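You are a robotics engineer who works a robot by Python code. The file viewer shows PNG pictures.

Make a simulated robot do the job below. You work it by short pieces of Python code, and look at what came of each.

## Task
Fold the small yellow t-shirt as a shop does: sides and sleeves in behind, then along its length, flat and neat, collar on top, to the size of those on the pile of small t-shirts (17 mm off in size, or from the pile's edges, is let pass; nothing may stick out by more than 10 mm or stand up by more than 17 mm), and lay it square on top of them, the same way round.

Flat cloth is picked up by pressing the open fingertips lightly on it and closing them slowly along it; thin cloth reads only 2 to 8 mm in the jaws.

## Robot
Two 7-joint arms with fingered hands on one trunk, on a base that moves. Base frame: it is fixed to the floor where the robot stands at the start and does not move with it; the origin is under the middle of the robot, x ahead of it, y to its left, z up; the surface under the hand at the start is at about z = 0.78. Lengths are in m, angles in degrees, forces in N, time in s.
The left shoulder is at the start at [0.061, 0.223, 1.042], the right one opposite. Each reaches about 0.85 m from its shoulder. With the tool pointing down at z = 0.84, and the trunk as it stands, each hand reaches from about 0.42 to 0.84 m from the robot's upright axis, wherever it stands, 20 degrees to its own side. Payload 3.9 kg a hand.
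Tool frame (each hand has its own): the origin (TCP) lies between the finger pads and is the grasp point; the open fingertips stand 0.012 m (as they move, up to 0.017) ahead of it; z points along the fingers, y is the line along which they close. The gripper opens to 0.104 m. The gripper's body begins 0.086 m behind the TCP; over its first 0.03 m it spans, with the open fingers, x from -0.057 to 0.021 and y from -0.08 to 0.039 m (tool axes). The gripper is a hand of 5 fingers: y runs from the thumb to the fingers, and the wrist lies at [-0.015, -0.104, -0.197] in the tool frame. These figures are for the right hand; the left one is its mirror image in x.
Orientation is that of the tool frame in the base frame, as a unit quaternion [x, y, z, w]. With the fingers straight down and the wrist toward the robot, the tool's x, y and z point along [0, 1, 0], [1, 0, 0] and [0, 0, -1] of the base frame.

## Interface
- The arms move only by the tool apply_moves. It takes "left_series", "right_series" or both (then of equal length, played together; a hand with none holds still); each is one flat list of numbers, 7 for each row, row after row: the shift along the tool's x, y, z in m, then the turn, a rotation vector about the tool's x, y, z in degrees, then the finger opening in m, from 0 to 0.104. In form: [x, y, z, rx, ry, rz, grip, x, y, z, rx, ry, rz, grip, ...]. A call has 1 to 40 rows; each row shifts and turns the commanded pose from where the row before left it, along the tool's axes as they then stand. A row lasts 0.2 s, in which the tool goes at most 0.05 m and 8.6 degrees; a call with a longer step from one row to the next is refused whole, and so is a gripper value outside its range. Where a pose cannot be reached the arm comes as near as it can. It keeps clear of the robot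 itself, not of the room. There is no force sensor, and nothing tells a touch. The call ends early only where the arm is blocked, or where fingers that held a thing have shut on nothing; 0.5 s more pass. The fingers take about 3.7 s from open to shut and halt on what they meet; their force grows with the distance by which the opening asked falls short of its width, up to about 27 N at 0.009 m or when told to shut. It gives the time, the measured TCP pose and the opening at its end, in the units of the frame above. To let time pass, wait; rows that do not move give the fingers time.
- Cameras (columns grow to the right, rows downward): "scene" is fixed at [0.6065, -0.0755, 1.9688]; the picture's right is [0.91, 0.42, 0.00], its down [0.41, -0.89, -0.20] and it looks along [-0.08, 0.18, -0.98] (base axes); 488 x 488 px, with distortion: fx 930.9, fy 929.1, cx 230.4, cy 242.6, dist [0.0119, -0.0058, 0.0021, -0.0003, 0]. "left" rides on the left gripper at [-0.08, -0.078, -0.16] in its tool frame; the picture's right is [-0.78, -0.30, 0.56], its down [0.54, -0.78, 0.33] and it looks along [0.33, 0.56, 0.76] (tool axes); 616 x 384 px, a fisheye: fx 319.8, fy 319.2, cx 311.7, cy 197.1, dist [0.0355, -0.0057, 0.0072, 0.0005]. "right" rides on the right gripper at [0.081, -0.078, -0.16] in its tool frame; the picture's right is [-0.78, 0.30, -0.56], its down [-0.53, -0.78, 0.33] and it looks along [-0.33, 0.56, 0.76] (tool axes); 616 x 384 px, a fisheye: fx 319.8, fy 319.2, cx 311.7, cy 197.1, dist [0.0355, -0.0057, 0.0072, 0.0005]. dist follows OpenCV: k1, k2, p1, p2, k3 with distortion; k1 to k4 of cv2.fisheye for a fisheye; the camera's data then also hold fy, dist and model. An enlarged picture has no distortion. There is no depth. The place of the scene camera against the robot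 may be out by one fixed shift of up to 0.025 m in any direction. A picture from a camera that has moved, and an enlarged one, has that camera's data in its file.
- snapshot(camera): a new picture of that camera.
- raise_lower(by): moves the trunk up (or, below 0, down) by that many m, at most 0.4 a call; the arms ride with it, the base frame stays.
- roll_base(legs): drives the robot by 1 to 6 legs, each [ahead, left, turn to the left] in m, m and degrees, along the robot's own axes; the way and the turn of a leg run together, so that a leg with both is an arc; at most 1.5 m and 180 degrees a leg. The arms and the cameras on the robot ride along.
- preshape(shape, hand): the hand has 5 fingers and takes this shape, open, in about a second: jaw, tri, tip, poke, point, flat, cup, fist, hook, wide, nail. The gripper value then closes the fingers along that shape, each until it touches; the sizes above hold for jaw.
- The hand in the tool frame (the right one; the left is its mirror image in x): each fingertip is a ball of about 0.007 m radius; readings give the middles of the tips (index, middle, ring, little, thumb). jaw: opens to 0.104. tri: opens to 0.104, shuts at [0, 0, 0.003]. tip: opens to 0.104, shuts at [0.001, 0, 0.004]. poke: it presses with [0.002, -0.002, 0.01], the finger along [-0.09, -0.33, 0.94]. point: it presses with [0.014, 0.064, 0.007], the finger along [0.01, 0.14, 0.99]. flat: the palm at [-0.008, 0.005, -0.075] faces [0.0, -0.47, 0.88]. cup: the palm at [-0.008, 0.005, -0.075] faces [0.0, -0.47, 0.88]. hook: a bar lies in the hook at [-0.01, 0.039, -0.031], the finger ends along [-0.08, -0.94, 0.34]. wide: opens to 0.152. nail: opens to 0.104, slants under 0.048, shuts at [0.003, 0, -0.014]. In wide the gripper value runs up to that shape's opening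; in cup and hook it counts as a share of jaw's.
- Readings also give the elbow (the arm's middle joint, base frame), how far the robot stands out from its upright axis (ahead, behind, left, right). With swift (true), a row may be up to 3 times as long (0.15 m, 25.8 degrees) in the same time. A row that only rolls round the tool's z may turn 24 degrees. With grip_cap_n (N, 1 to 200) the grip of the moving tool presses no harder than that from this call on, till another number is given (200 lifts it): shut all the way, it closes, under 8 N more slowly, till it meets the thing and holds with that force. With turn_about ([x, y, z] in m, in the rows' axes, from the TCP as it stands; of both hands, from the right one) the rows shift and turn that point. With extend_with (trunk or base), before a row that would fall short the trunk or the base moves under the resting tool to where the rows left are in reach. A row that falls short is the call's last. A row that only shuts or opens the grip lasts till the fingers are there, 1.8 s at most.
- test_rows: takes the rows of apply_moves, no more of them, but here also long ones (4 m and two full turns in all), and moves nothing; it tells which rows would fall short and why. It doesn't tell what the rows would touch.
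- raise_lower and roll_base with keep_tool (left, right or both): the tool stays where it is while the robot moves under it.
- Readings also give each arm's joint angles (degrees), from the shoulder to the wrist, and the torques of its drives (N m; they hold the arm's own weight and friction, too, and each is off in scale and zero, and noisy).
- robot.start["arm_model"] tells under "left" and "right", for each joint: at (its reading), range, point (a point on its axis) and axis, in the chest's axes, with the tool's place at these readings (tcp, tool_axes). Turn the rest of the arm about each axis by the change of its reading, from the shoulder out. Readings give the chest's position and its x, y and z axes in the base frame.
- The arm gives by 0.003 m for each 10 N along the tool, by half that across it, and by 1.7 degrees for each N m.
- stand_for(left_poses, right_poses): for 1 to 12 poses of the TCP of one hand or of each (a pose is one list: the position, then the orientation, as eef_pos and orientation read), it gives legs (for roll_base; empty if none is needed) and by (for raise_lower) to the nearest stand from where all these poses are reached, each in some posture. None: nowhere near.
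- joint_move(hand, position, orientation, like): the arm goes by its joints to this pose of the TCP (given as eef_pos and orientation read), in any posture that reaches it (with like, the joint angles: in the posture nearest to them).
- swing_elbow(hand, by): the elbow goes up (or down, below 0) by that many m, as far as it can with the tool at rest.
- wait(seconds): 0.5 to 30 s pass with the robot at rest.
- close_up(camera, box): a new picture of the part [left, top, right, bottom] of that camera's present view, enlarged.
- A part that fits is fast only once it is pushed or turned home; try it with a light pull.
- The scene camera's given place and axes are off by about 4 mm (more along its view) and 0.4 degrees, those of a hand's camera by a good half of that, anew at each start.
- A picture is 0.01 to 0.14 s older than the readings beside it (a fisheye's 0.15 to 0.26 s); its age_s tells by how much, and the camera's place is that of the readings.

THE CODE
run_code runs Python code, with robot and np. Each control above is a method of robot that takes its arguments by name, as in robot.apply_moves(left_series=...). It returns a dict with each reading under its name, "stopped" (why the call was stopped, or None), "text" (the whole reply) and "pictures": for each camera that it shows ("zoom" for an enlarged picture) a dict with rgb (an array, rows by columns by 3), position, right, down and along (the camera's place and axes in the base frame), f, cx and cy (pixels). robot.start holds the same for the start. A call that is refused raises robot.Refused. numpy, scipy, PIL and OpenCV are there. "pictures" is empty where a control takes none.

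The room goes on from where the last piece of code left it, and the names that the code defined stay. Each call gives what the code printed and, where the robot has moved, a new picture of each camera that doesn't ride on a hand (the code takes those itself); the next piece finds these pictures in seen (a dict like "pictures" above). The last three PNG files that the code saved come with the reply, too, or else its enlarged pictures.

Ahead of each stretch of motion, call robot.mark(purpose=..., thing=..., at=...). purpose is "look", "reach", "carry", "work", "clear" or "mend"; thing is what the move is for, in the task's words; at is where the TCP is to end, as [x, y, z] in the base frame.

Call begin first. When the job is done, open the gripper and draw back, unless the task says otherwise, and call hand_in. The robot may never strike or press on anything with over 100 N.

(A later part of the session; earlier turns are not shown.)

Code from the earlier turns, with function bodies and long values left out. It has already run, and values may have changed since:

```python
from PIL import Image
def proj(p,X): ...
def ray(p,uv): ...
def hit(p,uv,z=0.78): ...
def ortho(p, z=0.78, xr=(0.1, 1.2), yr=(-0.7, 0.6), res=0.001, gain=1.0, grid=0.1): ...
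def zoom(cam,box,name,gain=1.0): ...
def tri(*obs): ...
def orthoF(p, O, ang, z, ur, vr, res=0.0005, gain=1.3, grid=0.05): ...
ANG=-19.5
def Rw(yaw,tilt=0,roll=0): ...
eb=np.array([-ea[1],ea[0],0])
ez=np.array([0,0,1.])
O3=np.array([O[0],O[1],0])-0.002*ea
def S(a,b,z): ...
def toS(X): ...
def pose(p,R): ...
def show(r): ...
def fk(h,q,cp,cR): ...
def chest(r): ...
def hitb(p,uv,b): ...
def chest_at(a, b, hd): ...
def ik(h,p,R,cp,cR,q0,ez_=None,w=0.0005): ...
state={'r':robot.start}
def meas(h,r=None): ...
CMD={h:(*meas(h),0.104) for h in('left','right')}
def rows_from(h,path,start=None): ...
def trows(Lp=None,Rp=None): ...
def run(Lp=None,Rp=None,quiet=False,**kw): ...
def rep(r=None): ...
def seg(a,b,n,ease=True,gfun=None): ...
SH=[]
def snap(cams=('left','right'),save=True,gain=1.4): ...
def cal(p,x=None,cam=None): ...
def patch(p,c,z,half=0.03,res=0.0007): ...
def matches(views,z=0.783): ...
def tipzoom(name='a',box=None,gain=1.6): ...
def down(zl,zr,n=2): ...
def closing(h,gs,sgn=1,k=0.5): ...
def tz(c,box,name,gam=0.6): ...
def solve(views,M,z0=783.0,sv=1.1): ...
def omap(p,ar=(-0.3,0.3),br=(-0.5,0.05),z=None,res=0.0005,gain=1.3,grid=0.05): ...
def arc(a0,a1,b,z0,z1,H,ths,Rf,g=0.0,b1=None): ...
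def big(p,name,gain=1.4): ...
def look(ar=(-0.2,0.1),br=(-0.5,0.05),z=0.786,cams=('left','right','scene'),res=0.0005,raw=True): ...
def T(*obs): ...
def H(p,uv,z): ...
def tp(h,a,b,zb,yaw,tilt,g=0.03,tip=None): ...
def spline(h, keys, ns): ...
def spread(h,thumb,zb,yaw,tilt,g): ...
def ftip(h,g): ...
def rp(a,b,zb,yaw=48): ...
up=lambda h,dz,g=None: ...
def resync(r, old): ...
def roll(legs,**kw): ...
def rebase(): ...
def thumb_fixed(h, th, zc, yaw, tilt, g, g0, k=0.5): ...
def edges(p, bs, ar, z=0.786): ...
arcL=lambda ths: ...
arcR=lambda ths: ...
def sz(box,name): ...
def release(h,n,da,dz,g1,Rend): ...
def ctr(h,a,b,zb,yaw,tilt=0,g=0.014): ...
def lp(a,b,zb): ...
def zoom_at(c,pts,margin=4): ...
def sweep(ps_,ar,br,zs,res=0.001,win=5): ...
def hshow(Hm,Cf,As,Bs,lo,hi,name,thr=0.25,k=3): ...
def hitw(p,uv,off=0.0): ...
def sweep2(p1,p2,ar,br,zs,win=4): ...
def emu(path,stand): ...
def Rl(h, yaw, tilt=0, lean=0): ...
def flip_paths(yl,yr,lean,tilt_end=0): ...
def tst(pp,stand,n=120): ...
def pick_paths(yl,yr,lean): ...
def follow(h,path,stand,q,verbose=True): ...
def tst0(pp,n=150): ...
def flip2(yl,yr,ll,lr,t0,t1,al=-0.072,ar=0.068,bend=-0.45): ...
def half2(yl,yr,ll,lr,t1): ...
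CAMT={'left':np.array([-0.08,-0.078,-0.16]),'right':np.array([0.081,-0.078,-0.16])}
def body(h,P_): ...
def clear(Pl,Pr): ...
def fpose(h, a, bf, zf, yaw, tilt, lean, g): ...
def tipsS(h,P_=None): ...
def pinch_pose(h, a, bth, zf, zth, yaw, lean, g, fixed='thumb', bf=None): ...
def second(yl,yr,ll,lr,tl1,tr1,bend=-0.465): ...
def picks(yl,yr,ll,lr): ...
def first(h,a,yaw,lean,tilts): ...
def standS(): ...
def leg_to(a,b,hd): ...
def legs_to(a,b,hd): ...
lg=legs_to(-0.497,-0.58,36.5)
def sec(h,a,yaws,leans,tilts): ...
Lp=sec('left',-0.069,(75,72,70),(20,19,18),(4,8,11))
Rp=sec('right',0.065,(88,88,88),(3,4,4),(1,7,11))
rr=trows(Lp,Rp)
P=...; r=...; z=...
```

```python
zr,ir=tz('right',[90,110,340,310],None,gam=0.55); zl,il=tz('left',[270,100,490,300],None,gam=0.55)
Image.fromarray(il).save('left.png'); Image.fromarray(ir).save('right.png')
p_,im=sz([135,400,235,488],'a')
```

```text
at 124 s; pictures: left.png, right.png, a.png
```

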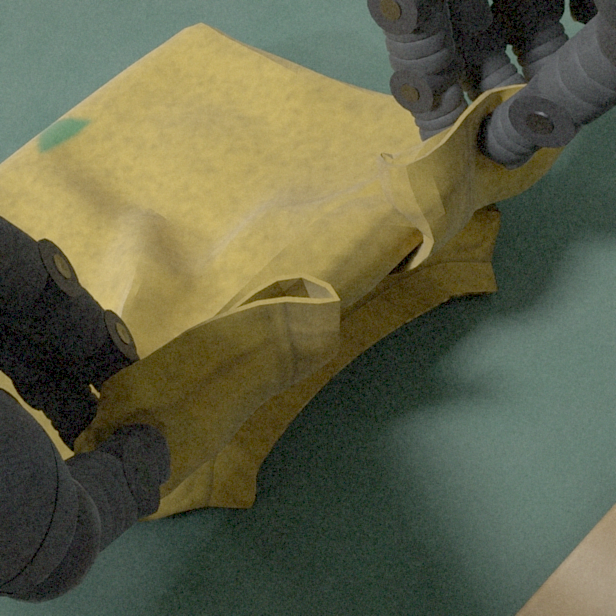

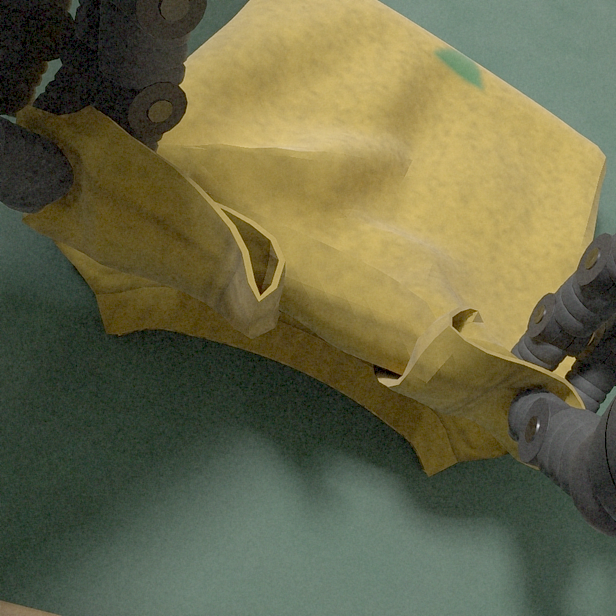

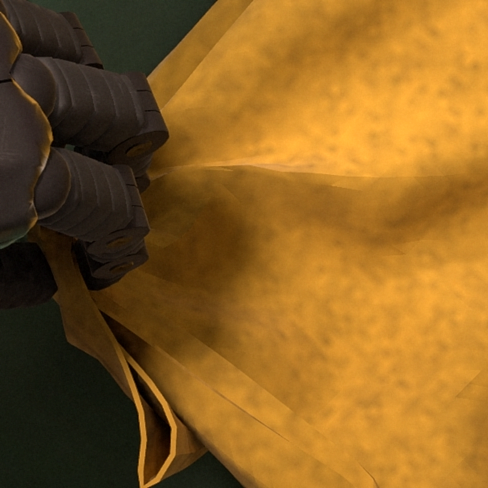

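```python
Lp=seg(CMD['left'],(S(-0.072,-0.459,0.811),Rl('left',72,9,16),0.0),5)
Rp=seg(CMD['right'],(S(0.061,-0.459,0.809),Rl('right',88,10,4),0.0),5)
for g,db in((0.012,0.0),(0.017,-0.002),(0.022,-0.004)):
    Lp.append((Lp[4][0]+db*eb,Lp[4][1],g+0.002)); Rp.append((Rp[4][0]+db*eb,Rp[4][1],g))
print([clear(a_,b_)[0] for a_,b_ in zip(Lp,Rp)]); print(tipsS('left',Lp[-1]),tipsS('right',Rp[-1]))
rr=trows(Lp,Rp)
if 'every row is in reach' in rr['text']:
    r=run(Lp,Rp,grip_cap_n=200)
    zr,ir=tz('right',[90,110,340,340],'right',gam=0.55); zl,il=tz('left',[270,110,490,330],'left',gam=0.55)
    p_,im=sz([115,380,235,488],'a')
```

```text
[np.float64(0.025), np.float64(0.022), np.float64(0.019), np.float64(0.016), np.float64(0.015), np.float64(0.015), np.float64(0.015), np.float64(0.015)]
[[-0.06  -0.447  0.806]
 [-0.075 -0.441  0.801]
 [-0.09  -0.435  0.8  ]
 [-0.108 -0.428  0.808]
 [-0.077 -0.481  0.799]] [[ 0.056 -0.445  0.803]
 [ 0.072 -0.445  0.802]
 [ 0.089 -0.445  0.804]
 [ 0.105 -0.445  0.816]
 [ 0.06  -0.481  0.797]]
every row is in reach
left fingertips at the last pose, as now bent (base frame): [[0.537, -0.148, 0.811], [0.525, -0.138, 0.806], [0.509, -0.131, 0.804], [0.496, -0.12, 0.812], [0.524, -0.158, 0.811]]
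right fingertips at the last pose, as now bent (base frame): [[0.649, -0.184, 0.809], [0.665, -0.193, 0.808], [0.678, -0.202, 0.809], [0.693, -0.208, 0.821], [0.649, -0.2, 0.809]]
t 126.8 stopped None base [0.0851, -0.1286, 17.0] chest [0.1082, -0.1236, 1.0475]
left S [-0.073 -0.462  0.811] err mm [-1.3  0.8 -0.4] rot [-0.1 -0.2  0.3] gap 0.0246 elbow [-0.266 -0.276  1.014]
   tips(tool mm) [[-6.1, 18.9, 3.6], [10.6, 19.2, 4.4], [28.7, 19.2, 0.6], [41.8, 21.3, -11.7], [0.0, -19.8, 3.5]]
   q [95.8, -16.6, -98.2, 97.0, 46.8, -115.3, 147.0] tq [17.87, -0.72, 7.94, 0.7, -0.8, -0.84, 0.0]
right S [ 0.06 -0.46  0.81] err mm [-0.7  3.2  1.1] rot [ 0.1 -0.2  0.4] gap 0.0202 elbow [-0.026 -0.88   1.008]
   tips(tool mm) [[5.5, 18.0, 4.3], [-11.1, 17.9, 3.8], [-27.6, 18.1, -1.0], [-43.8, 19.9, -12.3], [-0.5, -19.3, 2.8]]
   q [85.9, 67.2, -81.6, 104.1, 103.5, -42.9, -22.9] tq [10.45, 1.06, 8.8, 1.48, 0.47, 0.8, 0.0]
at 127 s; pictures: scene, right.png, left.png, a.png
```

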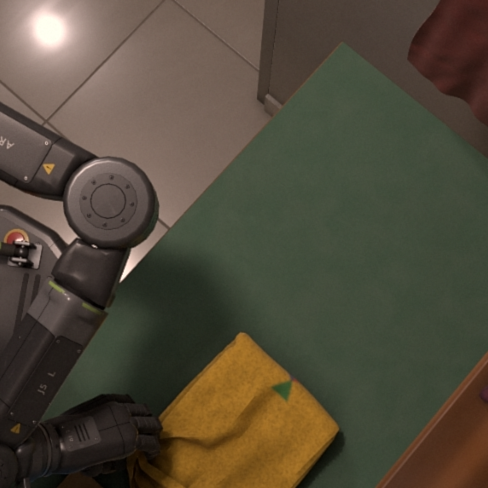

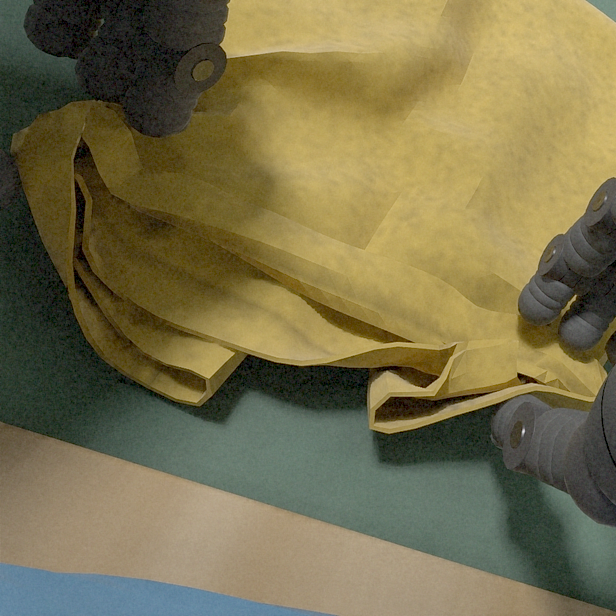

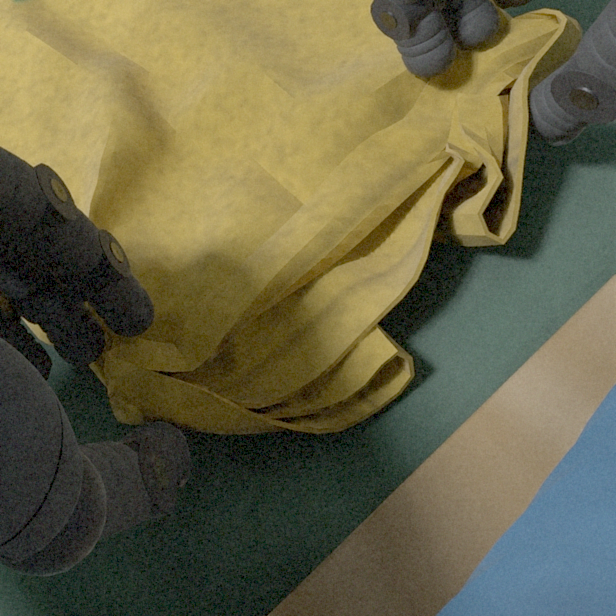

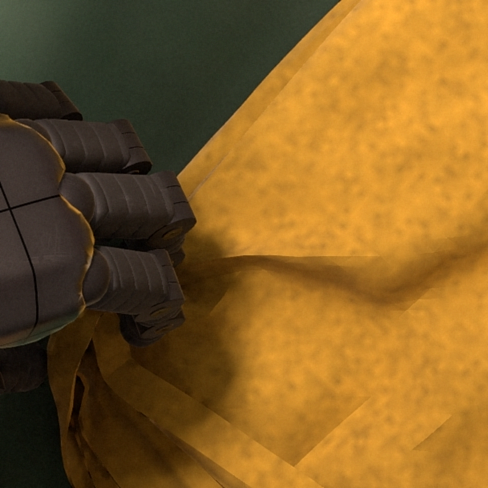

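```python
pts=[S(-0.1,-0.41,0.79),S(0.1,-0.41,0.79),S(0.1,-0.53,0.79),S(-0.1,-0.53,0.79)]
zl=zoom_at('left',pts); zr=zoom_at('right',pts); zs_=zoom_at('scene',[S(-0.1,-0.38,0.79),S(0.03,-0.38,0.79),S(0.03,-0.5,0.79),S(-0.1,-0.5,0.79)])
Hm,Cf,As,Bs=sweep2(cal(zl),cal(zr),(-0.1,0.11),(-0.56,-0.38),np.arange(0.77,0.83,0.001))
hshow(Hm,Cf,As,Bs,0.772,0.82,'a')
Image.fromarray(np.hstack([omap(q_,(-0.11,0.11),(-0.53,-0.41),z=0.793,res=0.00025,grid=0.02,gain=2.0) for q_ in (zs_,zl,zr)])).save('b.png')
```

```text
shift (np.float32(0.46828103), np.float64(-0.005))
at 127 s; pictures: a.png, b.png
```

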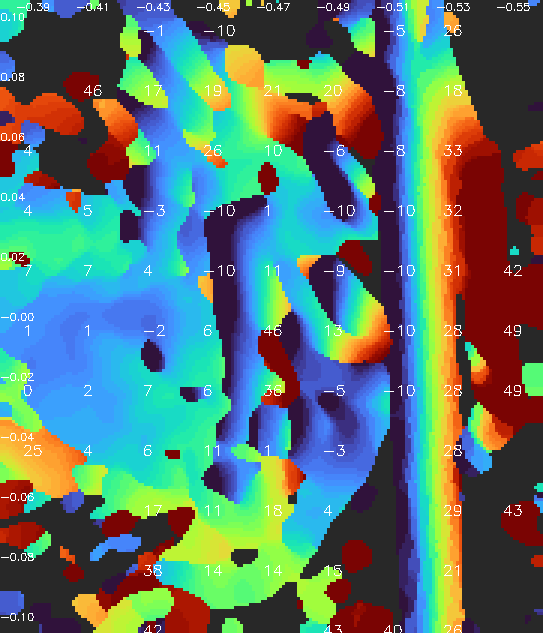

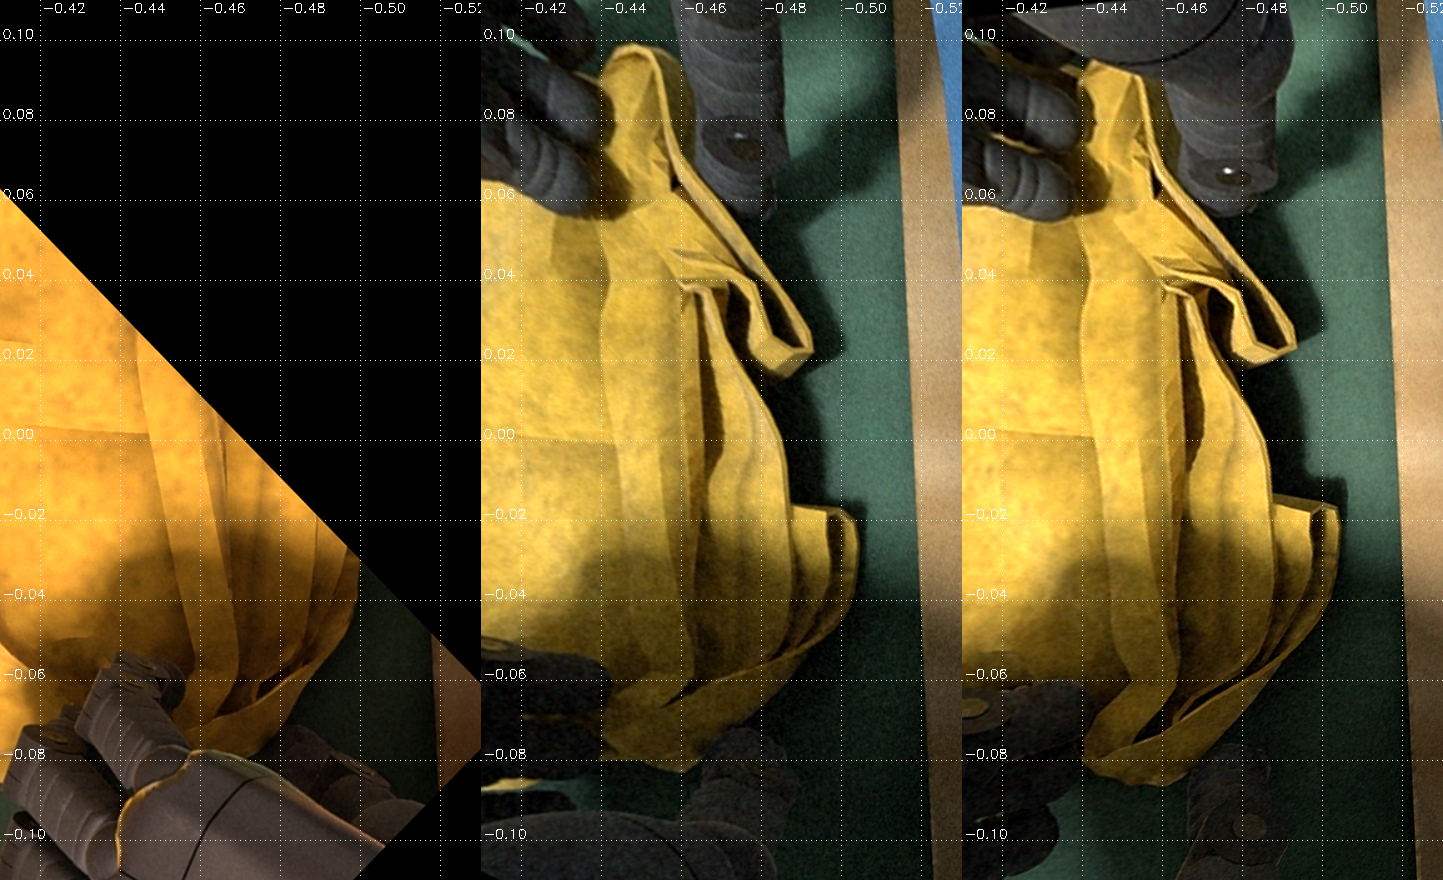

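```python
def mid_pose(h,a,b,zb,yaw,tilt,lean,g):
    # pose by the middle fingertip: centre at (a,b), bottom at told height zb
    R=Rl(h,yaw,tilt,lean); t=np.array([-0.011 if h=='right' else 0.011,g/2+0.007,0.004])
    return (S(a,b,zb+0.007-0.0012)-R@t,R,g)
prof=[(-0.444,0.800,2),(-0.446,0.798,-6),(-0.453,0.796,-13),(-0.463,0.794,-19),(-0.474,0.791,-24),(-0.483,0.789,-27),(-0.487,0.7885,-28)]
Lp=[mid_pose('left',-0.075,b+0.002,zb,min(78,72+2*i),t,max(13,16-i),0.018) for i,(b,zb,t) in enumerate(prof)]
Rp=[mid_pose('right',0.073,b,zb+0.001,88,t,4,0.018) for i,(b,zb,t) in enumerate(prof)]
print([clear(a_,b_)[0] for a_,b_ in zip(Lp,Rp)]); print(tipsS('left',Lp[-1]),tipsS('right',Rp[-1]))
rr=trows(Lp,Rp)
if 'every row is in reach' in rr['text']:
    robot.mark(purpose='work',thing='yellow t-shirt: brush the turned-up hem flat',at=[float(x) for x in Lp[-1][0]])
    r=run(Lp,Rp)
    zr,ir=tz('right',[90,110,340,340],'right',gam=0.55); zl,il=tz('left',[270,110,490,330],'left',gam=0.55)
    p_,im=sz([115,380,235,488],'a')
```

```text
[np.float64(0.009), np.float64(-0.004), np.float64(-0.014), np.float64(-0.023), np.float64(-0.026), np.float64(-0.028), np.float64(-0.028)]
[[-0.059 -0.487  0.792]
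 [-0.075 -0.485  0.788]
 [-0.091 -0.481  0.788]
 [-0.108 -0.471  0.794]
 [-0.07  -0.514  0.807]] [[ 0.057 -0.486  0.791]
 [ 0.073 -0.487  0.789]
 [ 0.089 -0.486  0.791]
 [ 0.106 -0.479  0.8  ]
 [ 0.061 -0.514  0.806]]
every row is in reach
left fingertips at the last pose, as now bent (base frame): [[0.531, -0.178, 0.796], [0.516, -0.171, 0.793], [0.502, -0.162, 0.793], [0.491, -0.149, 0.799], [0.508, -0.205, 0.814]]
right fingertips at the last pose, as now bent (base frame): [[0.64, -0.215, 0.797], [0.655, -0.222, 0.796], [0.671, -0.227, 0.798], [0.689, -0.227, 0.807], [0.633, -0.247, 0.814]]
t 129.1 stopped None base [0.0851, -0.1286, 17.0] chest [0.1085, -0.1229, 1.0478]
left S [-0.069 -0.497  0.807] err mm [-1.4  0.9  0.1] rot [-0.3  0.2  0.2] gap 0.0154 elbow [-0.285 -0.229  1.013]
   tips(tool mm) [[-6.2, 15.1, 3.4], [11.2, 15.9, 4.5], [27.7, 15.6, -0.8], [42.7, 16.0, -11.6], [-0.6, -15.4, 2.6]]
   q [95.1, -7.7, -88.2, 92.2, 70.4, -93.8, 147.2] tq [20.39, -0.23, 8.4, 0.6, -0.45, -0.09, 0.0]
right S [ 0.061 -0.495  0.808] err mm [-1.2  3.3  1.5] rot [0.2 0.1 0.4] gap 0.0174 elbow [ 0.007 -0.788  1.045]
   tips(tool mm) [[6.0, 15.7, 4.3], [-10.4, 16.4, 4.1], [-27.4, 16.6, -0.1], [-43.3, 18.2, -11.5], [-0.2, -16.8, 3.5]]
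   q [101.6, 50.8, -93.4, 93.1, 95.0, -79.3, -7.2] tq [13.67, -1.86, 8.29, 0.68, 0.21, 0.24, 0.01]
at 130 s; pictures: scene, right.png, left.png, a.png
```

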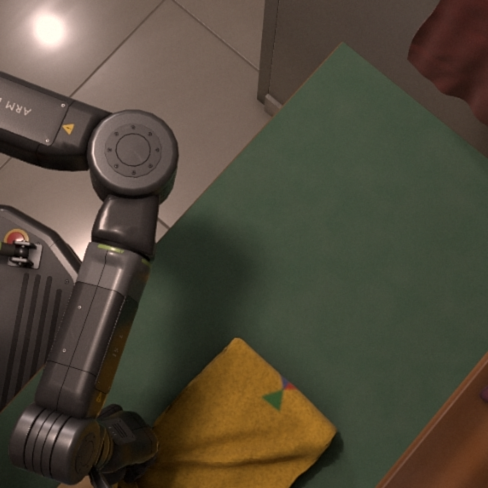

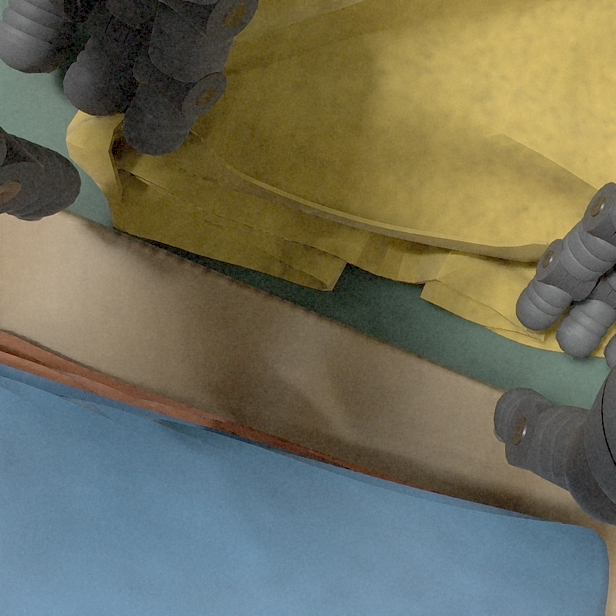

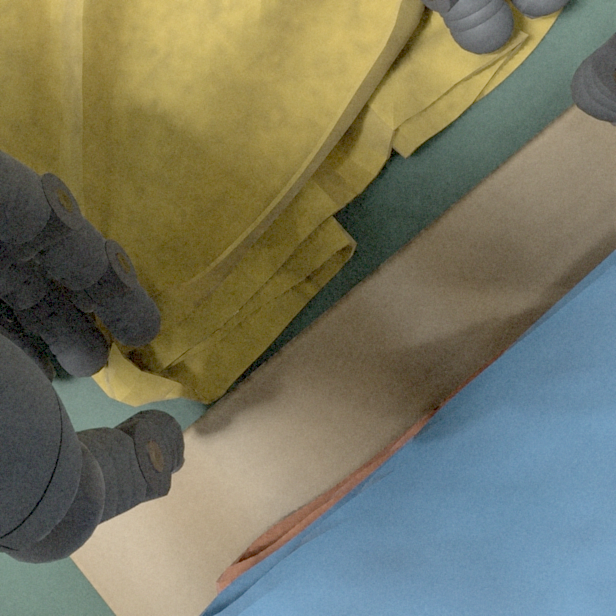

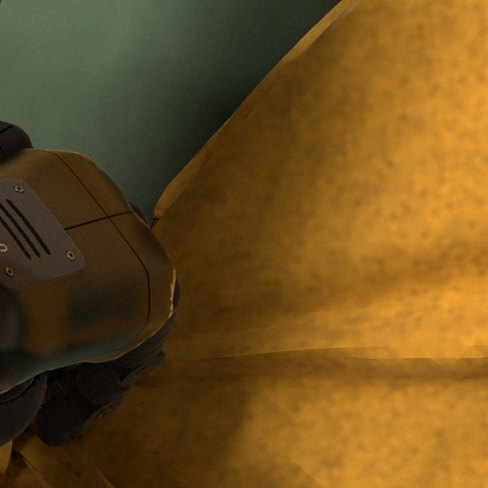

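```python
Pl=(*meas('left'),0); Pr=(*meas('right'),0)
print(clear(Pl,Pr)); cl=Pl[0]+Pl[1]@CAMT['left']; cr=Pr[0]+Pr[1]@CAMT['right']; print(toS(cl),toS(cr))
for a_,b_ in zip(Lp,Rp): print(toS(a_[0]+a_[1]@CAMT['left']),toS(b_[0]+b_[1]@CAMT['right']),clear(a_,b_))
print(r['text'][:120], r['stopped'])
P=snap(('left','right'),save=False); big(P['left'],'left',1.5); big(P['right'],'right',1.5)
print(proj(cal(robot.snapshot(camera='scene')['pictures']['scene']),np.array([cl,cr])))
z=zoom_at('scene',[S(-0.11,-0.2,0.8),S(0.11,-0.2,0.8),S(0.11,-0.4,0.8),S(-0.11,-0.46,0.8)])
Image.fromarray(np.hstack([omap(q_,(-0.12,0.12),(-0.54,-0.24),z=zz,res=0.0005,grid=0.02,gain=1.7) for q_,zz in ((z,0.795),(P['right'],0.787))])).save('b.png')
```

```text
(np.float64(-0.027), (0, 0), np.float64(0.021))
[-0.025 -0.495  0.998] [-0.009 -0.483  0.991]
[-0.066 -0.55   0.985] [-0.011 -0.541  0.973] (np.float64(0.009), (0, 0), np.float64(0.057))
[-0.052 -0.528  0.995] [-0.01  -0.519  0.984] (np.float64(-0.004), (0, 0), np.float64(0.044))
[-0.04  -0.512  0.999] [-0.009 -0.504  0.99 ] (np.float64(-0.014), (0, 0), np.float64(0.034))
[-0.031 -0.501  1.001] [-0.008 -0.494  0.992] (np.float64(-0.023), (0, 0), np.float64(0.025))
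[-0.027 -0.495  1.   ] [-0.008 -0.488  0.991] (np.float64(-0.026), (0, 0), np.float64(0.022))
[-0.025 -0.494  0.998] [-0.008 -0.487  0.99 ] (np.float64(-0.028), (0, 0), np.float64(0.02))
[-0.024 -0.494  0.998] [-0.007 -0.487  0.99 ] (np.float64(-0.028), (0, 0), np.float64(0.02))
t: 129.1
left_eef_pos: [0.5171, -0.1888, 0.8075]
left_orientation: [0.237, 0.936, -0.258, 0.04]
left_finger_gap: 0.0154
 None
[[126.148 517.278]
 [146.364 519.62 ]]
at 136 s; pictures: left.png, right.png, b.png
```

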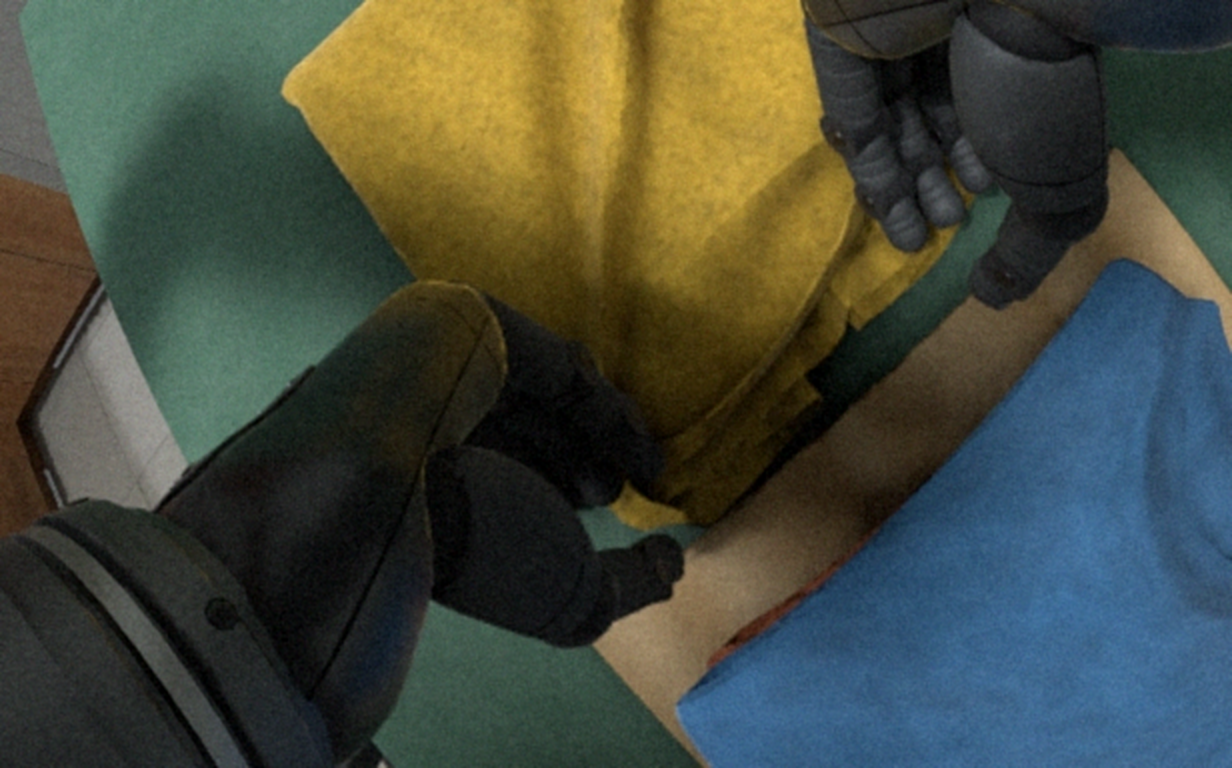

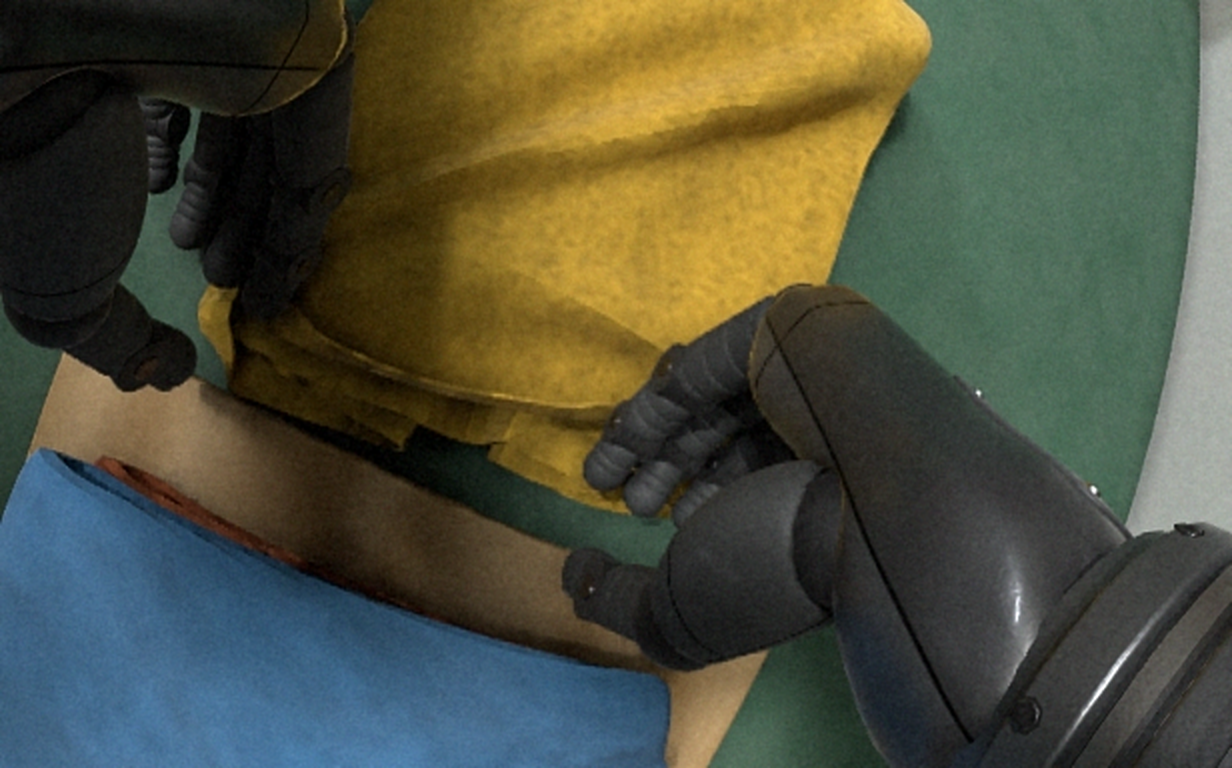

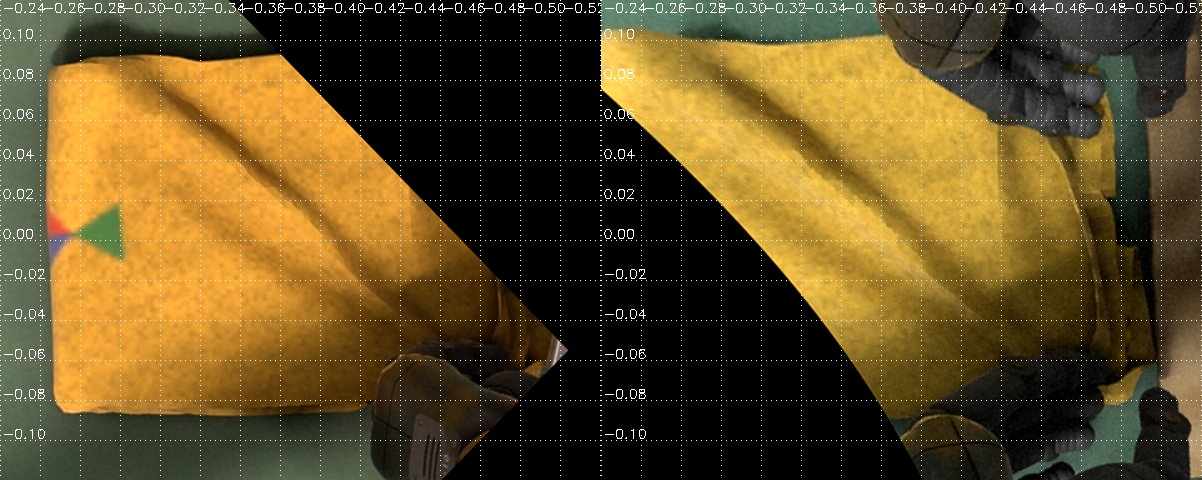

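```python
PILE=[dict(P)]
pz=[zoom_at('left',[S(-0.11,-0.52,0.81),S(0.13,-0.52,0.81),S(0.13,-0.62,0.82),S(-0.11,-0.6,0.82)]),zoom_at('right',[S(-0.11,-0.52,0.81),S(0.13,-0.52,0.81),S(0.13,-0.56,0.82),S(-0.11,-0.6,0.82)])]
Image.fromarray(np.hstack([omap(q_,(-0.14,0.16),(-0.66,-0.5),z=0.815,res=0.0004,grid=0.02,gain=1.8) for q_ in (P['left'],P['right'],SH[-2]['left'])])).save('a.png')
def pick_pose(h,a,bf,zth,yaw,tilt,lean,g):
    # thumb bottom at told height zth and at a; finger centres (between index and middle) at b=bf
    R=Rl(h,yaw,tilt,lean); gg=max(g,0.008)
    of=toS(O3+R@ftip(h,gg)); ot=toS(O3+R@np.array([0,-gg/2-0.0076,0.0028]))
    return (S(a-(ot[0]+of[0])/2,bf-of[1],zth+0.007-0.0012-ot[2]),R,g)
for yl,yr,ll,lr in((90,90,14,12),(88,90,16,10),(85,90,16,10),(90,90,18,10)):
    A=[pick_pose('left',-0.069,-0.259,0.789,yl,-6,ll,g) for g in(0.06,0.03,0)]; B=[pick_pose('right',0.072,-0.256,0.789,yr,-6,lr,g) for g in(0.06,0.03,0)]
    A=[(A[0][0]+0.06*ez,)+A[0][1:]]+A+[(A[-1][0]+0.1*ez,)+A[-1][1:]]; B=[(B[0][0]+0.06*ez,)+B[0][1:]]+B+[(B[-1][0]+0.1*ez,)+B[-1][1:]]
    print(yl,yr,ll,lr,[clear(a_,b_)[2] for a_,b_ in zip(A,B)],tst0({'left':A,'right':B}))
print(tipsS('left',A[1]),tipsS('right',B[1]))
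```

```text
90 90 14 12 [np.float64(0.055), np.float64(0.055), np.float64(0.055), np.float64(0.055), np.float64(0.055)] ['every row is in reach']
88 90 16 10 [np.float64(0.058), np.float64(0.058), np.float64(0.058), np.float64(0.058), np.float64(0.058)] ['every row is in reach']
85 90 16 10 [np.float64(0.061), np.float64(0.061), np.float64(0.061), np.float64(0.061), np.float64(0.061)] ['every row is in reach']
90 90 18 10 [np.float64(0.062), np.float64(0.062), np.float64(0.062), np.float64(0.062), np.float64(0.062)] ['every row is in reach']
[[-0.062 -0.259  0.782]
 [-0.078 -0.26   0.777]
 [-0.095 -0.259  0.775]
 [-0.114 -0.256  0.782]
 [-0.068 -0.333  0.789]] [[ 0.065 -0.256  0.781]
 [ 0.082 -0.257  0.778]
 [ 0.098 -0.256  0.779]
 [ 0.116 -0.253  0.788]
 [ 0.071 -0.33   0.789]]
at 136 s; pictures: scene, a.png
```

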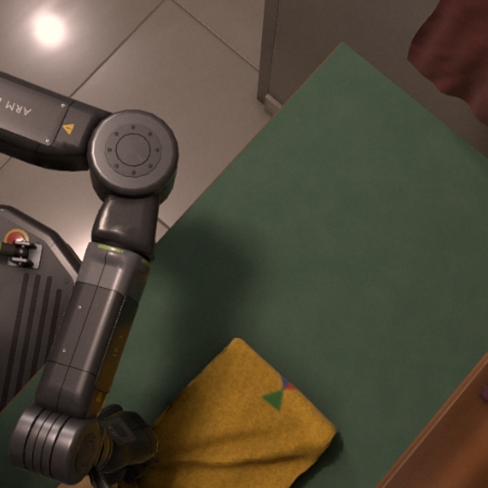

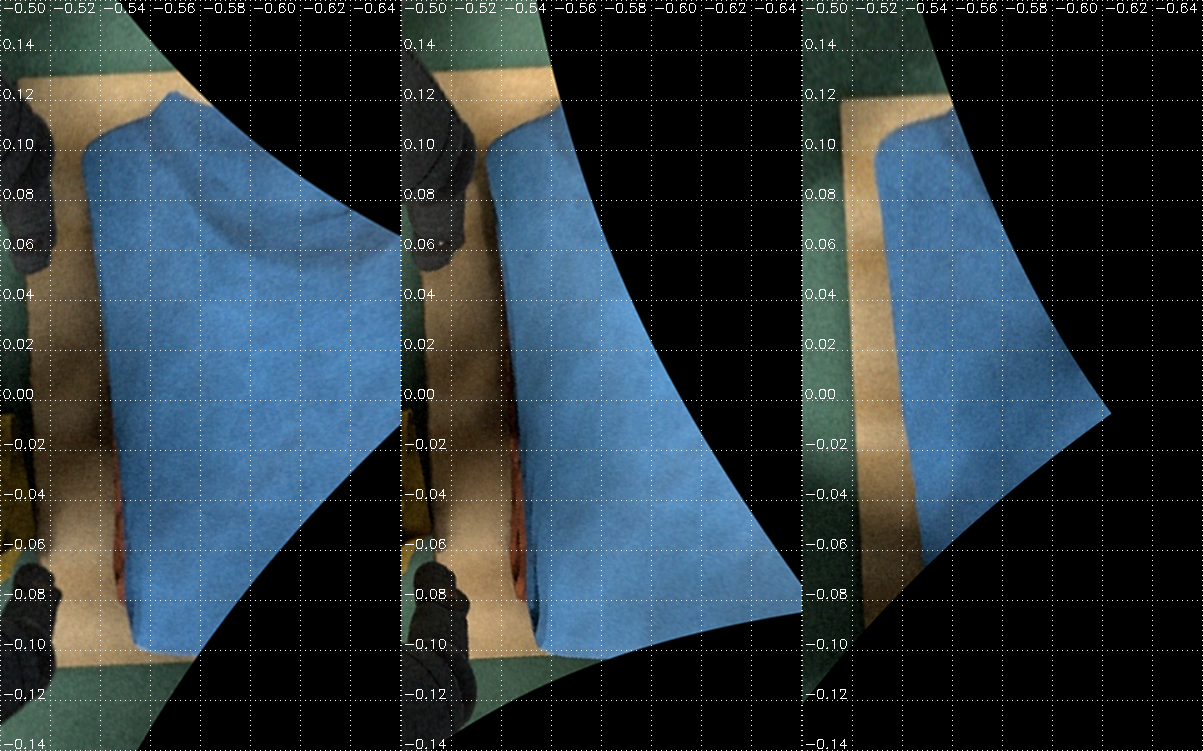

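```python
gL=pick_pose('left',-0.069,-0.259,0.789,87,-2,16,0.06); gR=pick_pose('right',0.072,-0.256,0.789,90,-4,10,0.06)
print(tipsS('left',gL),tipsS('right',gR))
hL=(gL[0]+0.06*ez,gL[1],0.06); hR=(gR[0]+0.06*ez,gR[1],0.06)
Lp=spline('left',[(S(-0.074,-0.49,0.84),Rl('left',79,-20,19),0.018),(S(-0.072,-0.40,0.868),Rl('left',83,-10,19),0.045),hL],[3,4,6])
Rp=spline('right',[(S(0.068,-0.49,0.84),Rl('right',88,-21,9),0.018),(S(0.073,-0.40,0.868),Rl('right',89,-12,10),0.045),hR],[3,4,6])
cl=[clear(a_,b_)[2] for a_,b_ in zip(Lp,Rp)]; print(cl)
rr=trows(Lp,Rp)
if 'every row is in reach' in rr['text'] and min(cl[2:])>0.052 and cl[0]>0.025:
    robot.mark(purpose='reach',thing='main fold of the yellow t-shirt',at=[float(x) for x in gL[0]])
    r=run(Lp,Rp)
    P=snap(('left','right'),save=False); big(P['left'],'left',1.5); big(P['right'],'right',1.5)
    z=zoom_at('scene',[S(-0.11,-0.2,0.8),S(0.11,-0.2,0.8),S(0.11,-0.4,0.8),S(-0.11,-0.5,0.8)])
    Image.fromarray(np.hstack([omap(q_,(-0.12,0.12),(-0.44,-0.22),z=0.795,res=0.0005,grid=0.02,gain=1.7) for q_ in (z,P['left'],P['right'])])).save('b.png')
```

```text
[[-0.06  -0.26   0.787]
 [-0.076 -0.259  0.782]
 [-0.093 -0.257  0.781]
 [-0.111 -0.254  0.789]
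 [-0.07  -0.334  0.789]] [[ 0.065 -0.257  0.784]
 [ 0.082 -0.257  0.781]
 [ 0.098 -0.256  0.781]
 [ 0.116 -0.253  0.791]
 [ 0.071 -0.331  0.789]]
[np.float64(0.034), np.float64(0.05), np.float64(0.067), np.float64(0.071), np.float64(0.073), np.float64(0.074), np.float64(0.075), np.float64(0.073), np.float64(0.071), np.float64(0.069), np.float64(0.066), np.float64(0.063), np.float64(0.06)]
every row is in reach
left fingertips at the last pose, as now bent (base frame): [[0.596, 0.014, 0.855], [0.581, 0.02, 0.85], [0.565, 0.028, 0.849], [0.549, 0.036, 0.856], [0.578, -0.014, 0.855]]
right fingertips at the last pose, as now bent (base frame): [[0.718, -0.024, 0.852], [0.733, -0.029, 0.849], [0.749, -0.034, 0.851], [0.767, -0.038, 0.86], [0.712, -0.057, 0.855]]
t 139.1 stopped None base [0.0851, -0.1286, 17.0] chest [0.1087, -0.1216, 1.0485]
left S [-0.07  -0.295  0.858] err mm [-1.   1.   1.7] rot [-0.4 -0.2  0.1] gap 0.0585 elbow [-0.334 -0.155  1.076]
   tips(tool mm) [[-5.7, 37.2, 4.8], [10.9, 37.0, 4.0], [27.7, 37.6, -0.2], [42.0, 39.5, -11.5], [0.9, -38.0, 3.0]]
   q [106.6, 7.9, -95.5, 100.5, 62.0, -104.2, 145.7] tq [22.17, 1.7, 7.68, -1.07, -0.91, -0.52, 0.06]
right S [ 0.072 -0.289  0.857] err mm [0.5 3.8 1.6] rot [-0.2 -0.   0.5] gap 0.058 elbow [ 0.007 -0.663  1.033]
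   tips(tool mm) [[5.7, 37.3, 4.2], [-10.8, 37.6, 4.1], [-27.4, 38.2, 0.2], [-42.4, 40.5, -11.9], [0.1, -37.8, 3.0]]
   q [98.1, 28.8, -82.6, 65.0, 104.2, -65.6, -16.8] tq [17.1, -1.25, 7.93, 1.42, 0.4, 0.66, 0.11]
at 139 s; pictures: scene, left.png, right.png, b.png
```

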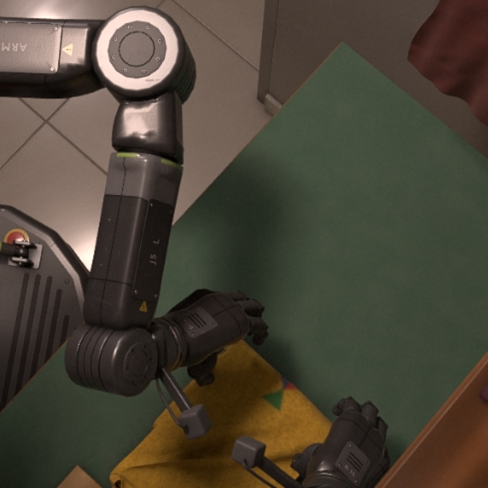

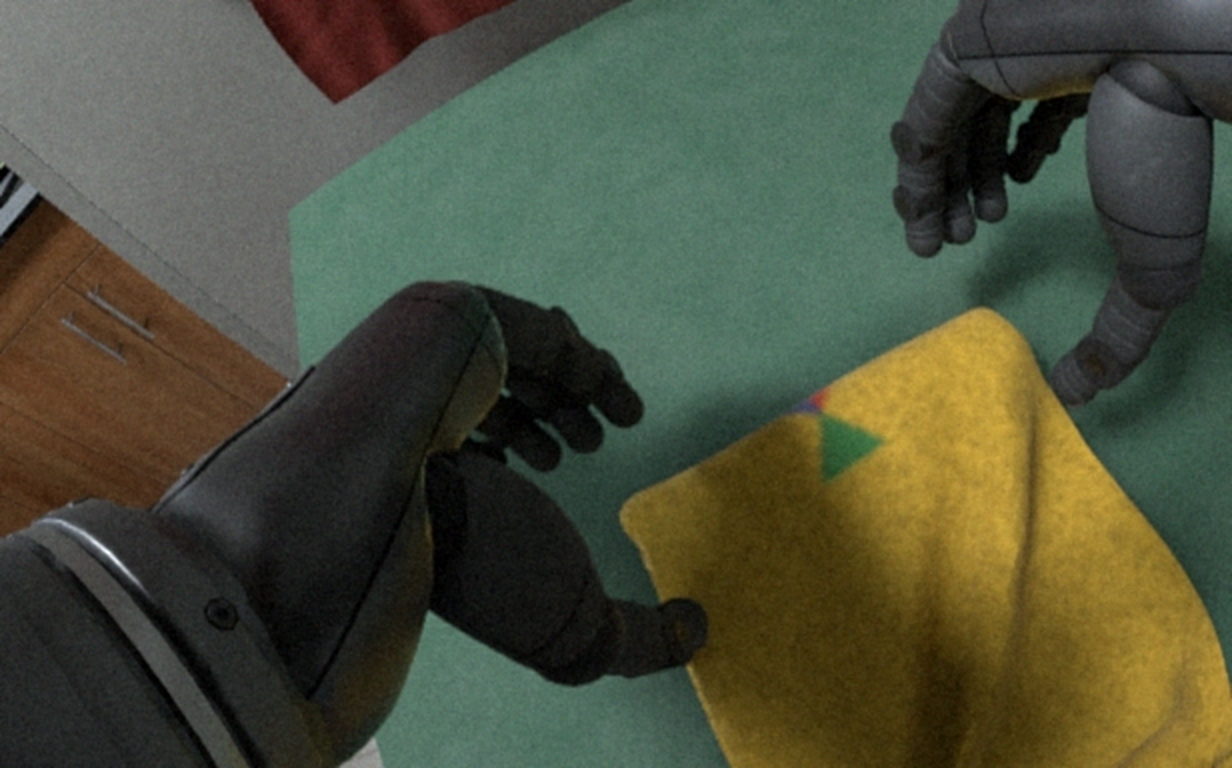

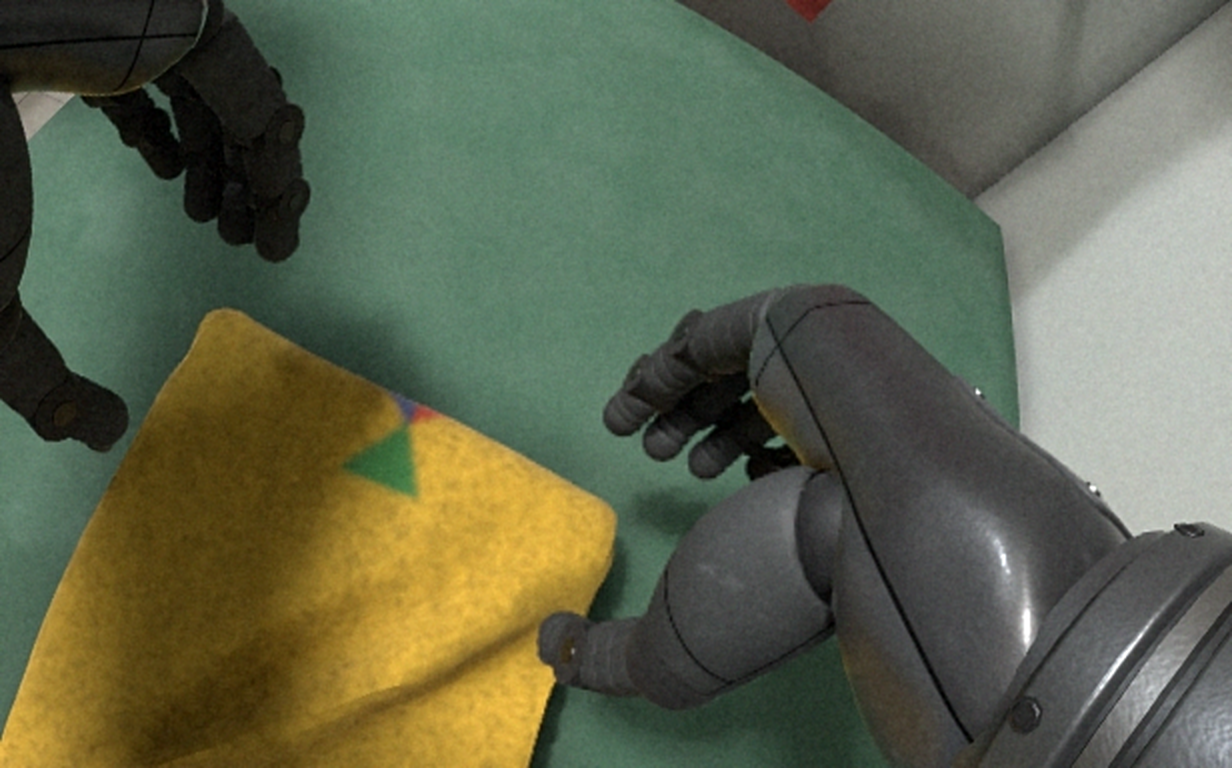

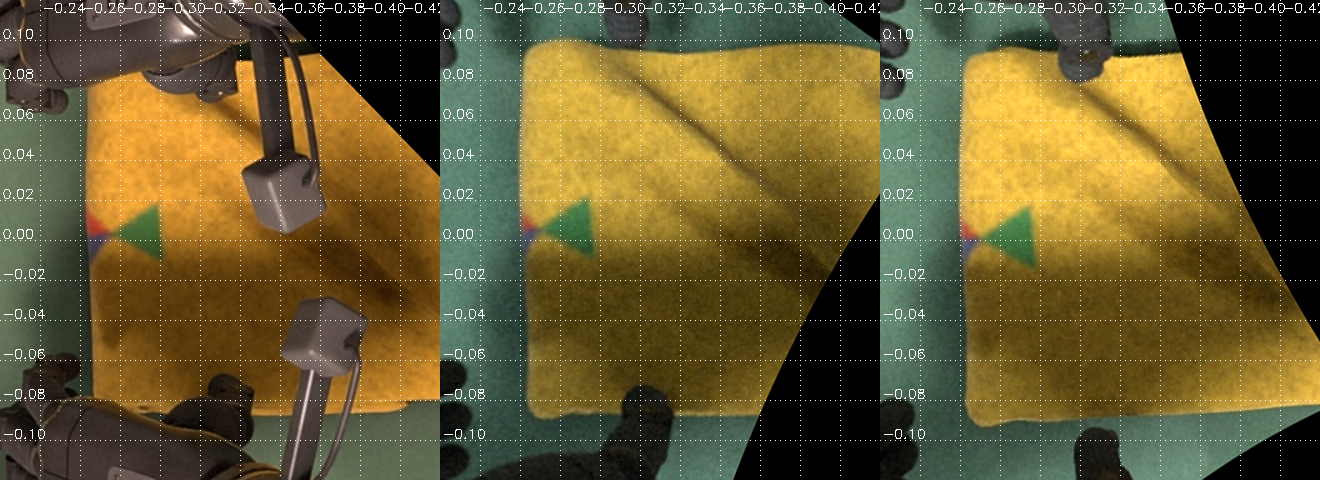

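```python
p_,im=sz([95,440,165,488],'c')
rebase()
gL=pick_pose('left',-0.069,-0.2595,0.7885,87,-2,16,0.071); gR=pick_pose('right',0.072,-0.2555,0.7885,90,-4,10,0.070)
Lp=seg(CMD['left'],gL,7); Rp=seg(CMD['right'],gR,7)
cl=[clear(a_,b_)[2] for a_,b_ in zip(Lp,Rp)]; print(cl)
rr=trows(Lp,Rp)
if 'every row is in reach' in rr['text'] and min(cl)>0.052:
    r=run(Lp,Rp); print(tipsS('left'),tipsS('right'))
    zr,ir=tz('right',[110,130,370,380],None,gam=0.6); zl,il=tz('left',[250,130,510,380],None,gam=0.6)
    Image.fromarray(np.hstack([il,ir])).save('a.png')
    z=zoom_at('scene',[S(-0.11,-0.2,0.8),S(0.11,-0.2,0.8),S(0.11,-0.4,0.8),S(-0.11,-0.5,0.8)])
    Image.fromarray(omap(z,(-0.12,0.12),(-0.52,-0.22),z=0.80,res=0.0004,grid=0.02,gain=1.7)).save('b.png')
```

```text
[np.float64(0.062), np.float64(0.062), np.float64(0.062), np.float64(0.061), np.float64(0.061), np.float64(0.061), np.float64(0.061)]
every row is in reach
left fingertips at the last pose, as now bent (base frame): [[0.603, 0.026, 0.793], [0.588, 0.033, 0.788], [0.572, 0.04, 0.787], [0.558, 0.049, 0.795], [0.568, -0.04, 0.794]]
right fingertips at the last pose, as now bent (base frame): [[0.721, -0.012, 0.79], [0.737, -0.017, 0.787], [0.753, -0.022, 0.788], [0.771, -0.025, 0.797], [0.702, -0.084, 0.795]]
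t 140.9 stopped None base [0.0851, -0.1286, 17.0] chest [0.108, -0.1217, 1.0473]
left S [-0.069 -0.302  0.798] err mm [-0.4 -0.   2.5] rot [-0.1  0.1 -0.1] gap 0.0703 elbow [-0.326 -0.161  1.042]
   tips(tool mm) [[-6.0, 41.6, 3.7], [10.9, 42.4, 3.6], [28.0, 43.4, 0.3], [41.5, 44.3, -13.4], [0.2, -44.0, 3.7]]
   q [101.3, 6.1, -100.3, 99.0, 57.3, -100.8, 148.8] tq [19.83, 0.6, 6.36, 0.07, -0.24, -0.39, 0.04]
right S [ 0.071 -0.297  0.798] err mm [-0.2  0.1  3.6] rot [-0.4 -0.1 -0.1] gap 0.0686 elbow [ 0.007 -0.672  1.006]
   tips(tool mm) [[6.3, 40.7, 4.4], [-11.2, 42.3, 3.9], [-26.8, 43.1, 0.2], [-43.2, 43.2, -12.7], [-0.4, -42.6, 3.3]]
   q [93.1, 30.2, -84.8, 66.2, 103.8, -60.0, -19.8] tq [14.76, -0.93, 6.03, 1.15, 0.21, 0.28, -0.05]
[[-0.06  -0.261  0.788]
 [-0.077 -0.26   0.783]
 [-0.094 -0.258  0.782]
 [-0.111 -0.256  0.791]
 [-0.071 -0.346  0.789]] [[ 0.064 -0.257  0.785]
 [ 0.082 -0.256  0.782]
 [ 0.098 -0.255  0.783]
 [ 0.116 -0.254  0.793]
 [ 0.071 -0.34   0.79 ]]
at 141 s; pictures: scene, c.png, a.png, b.png
```

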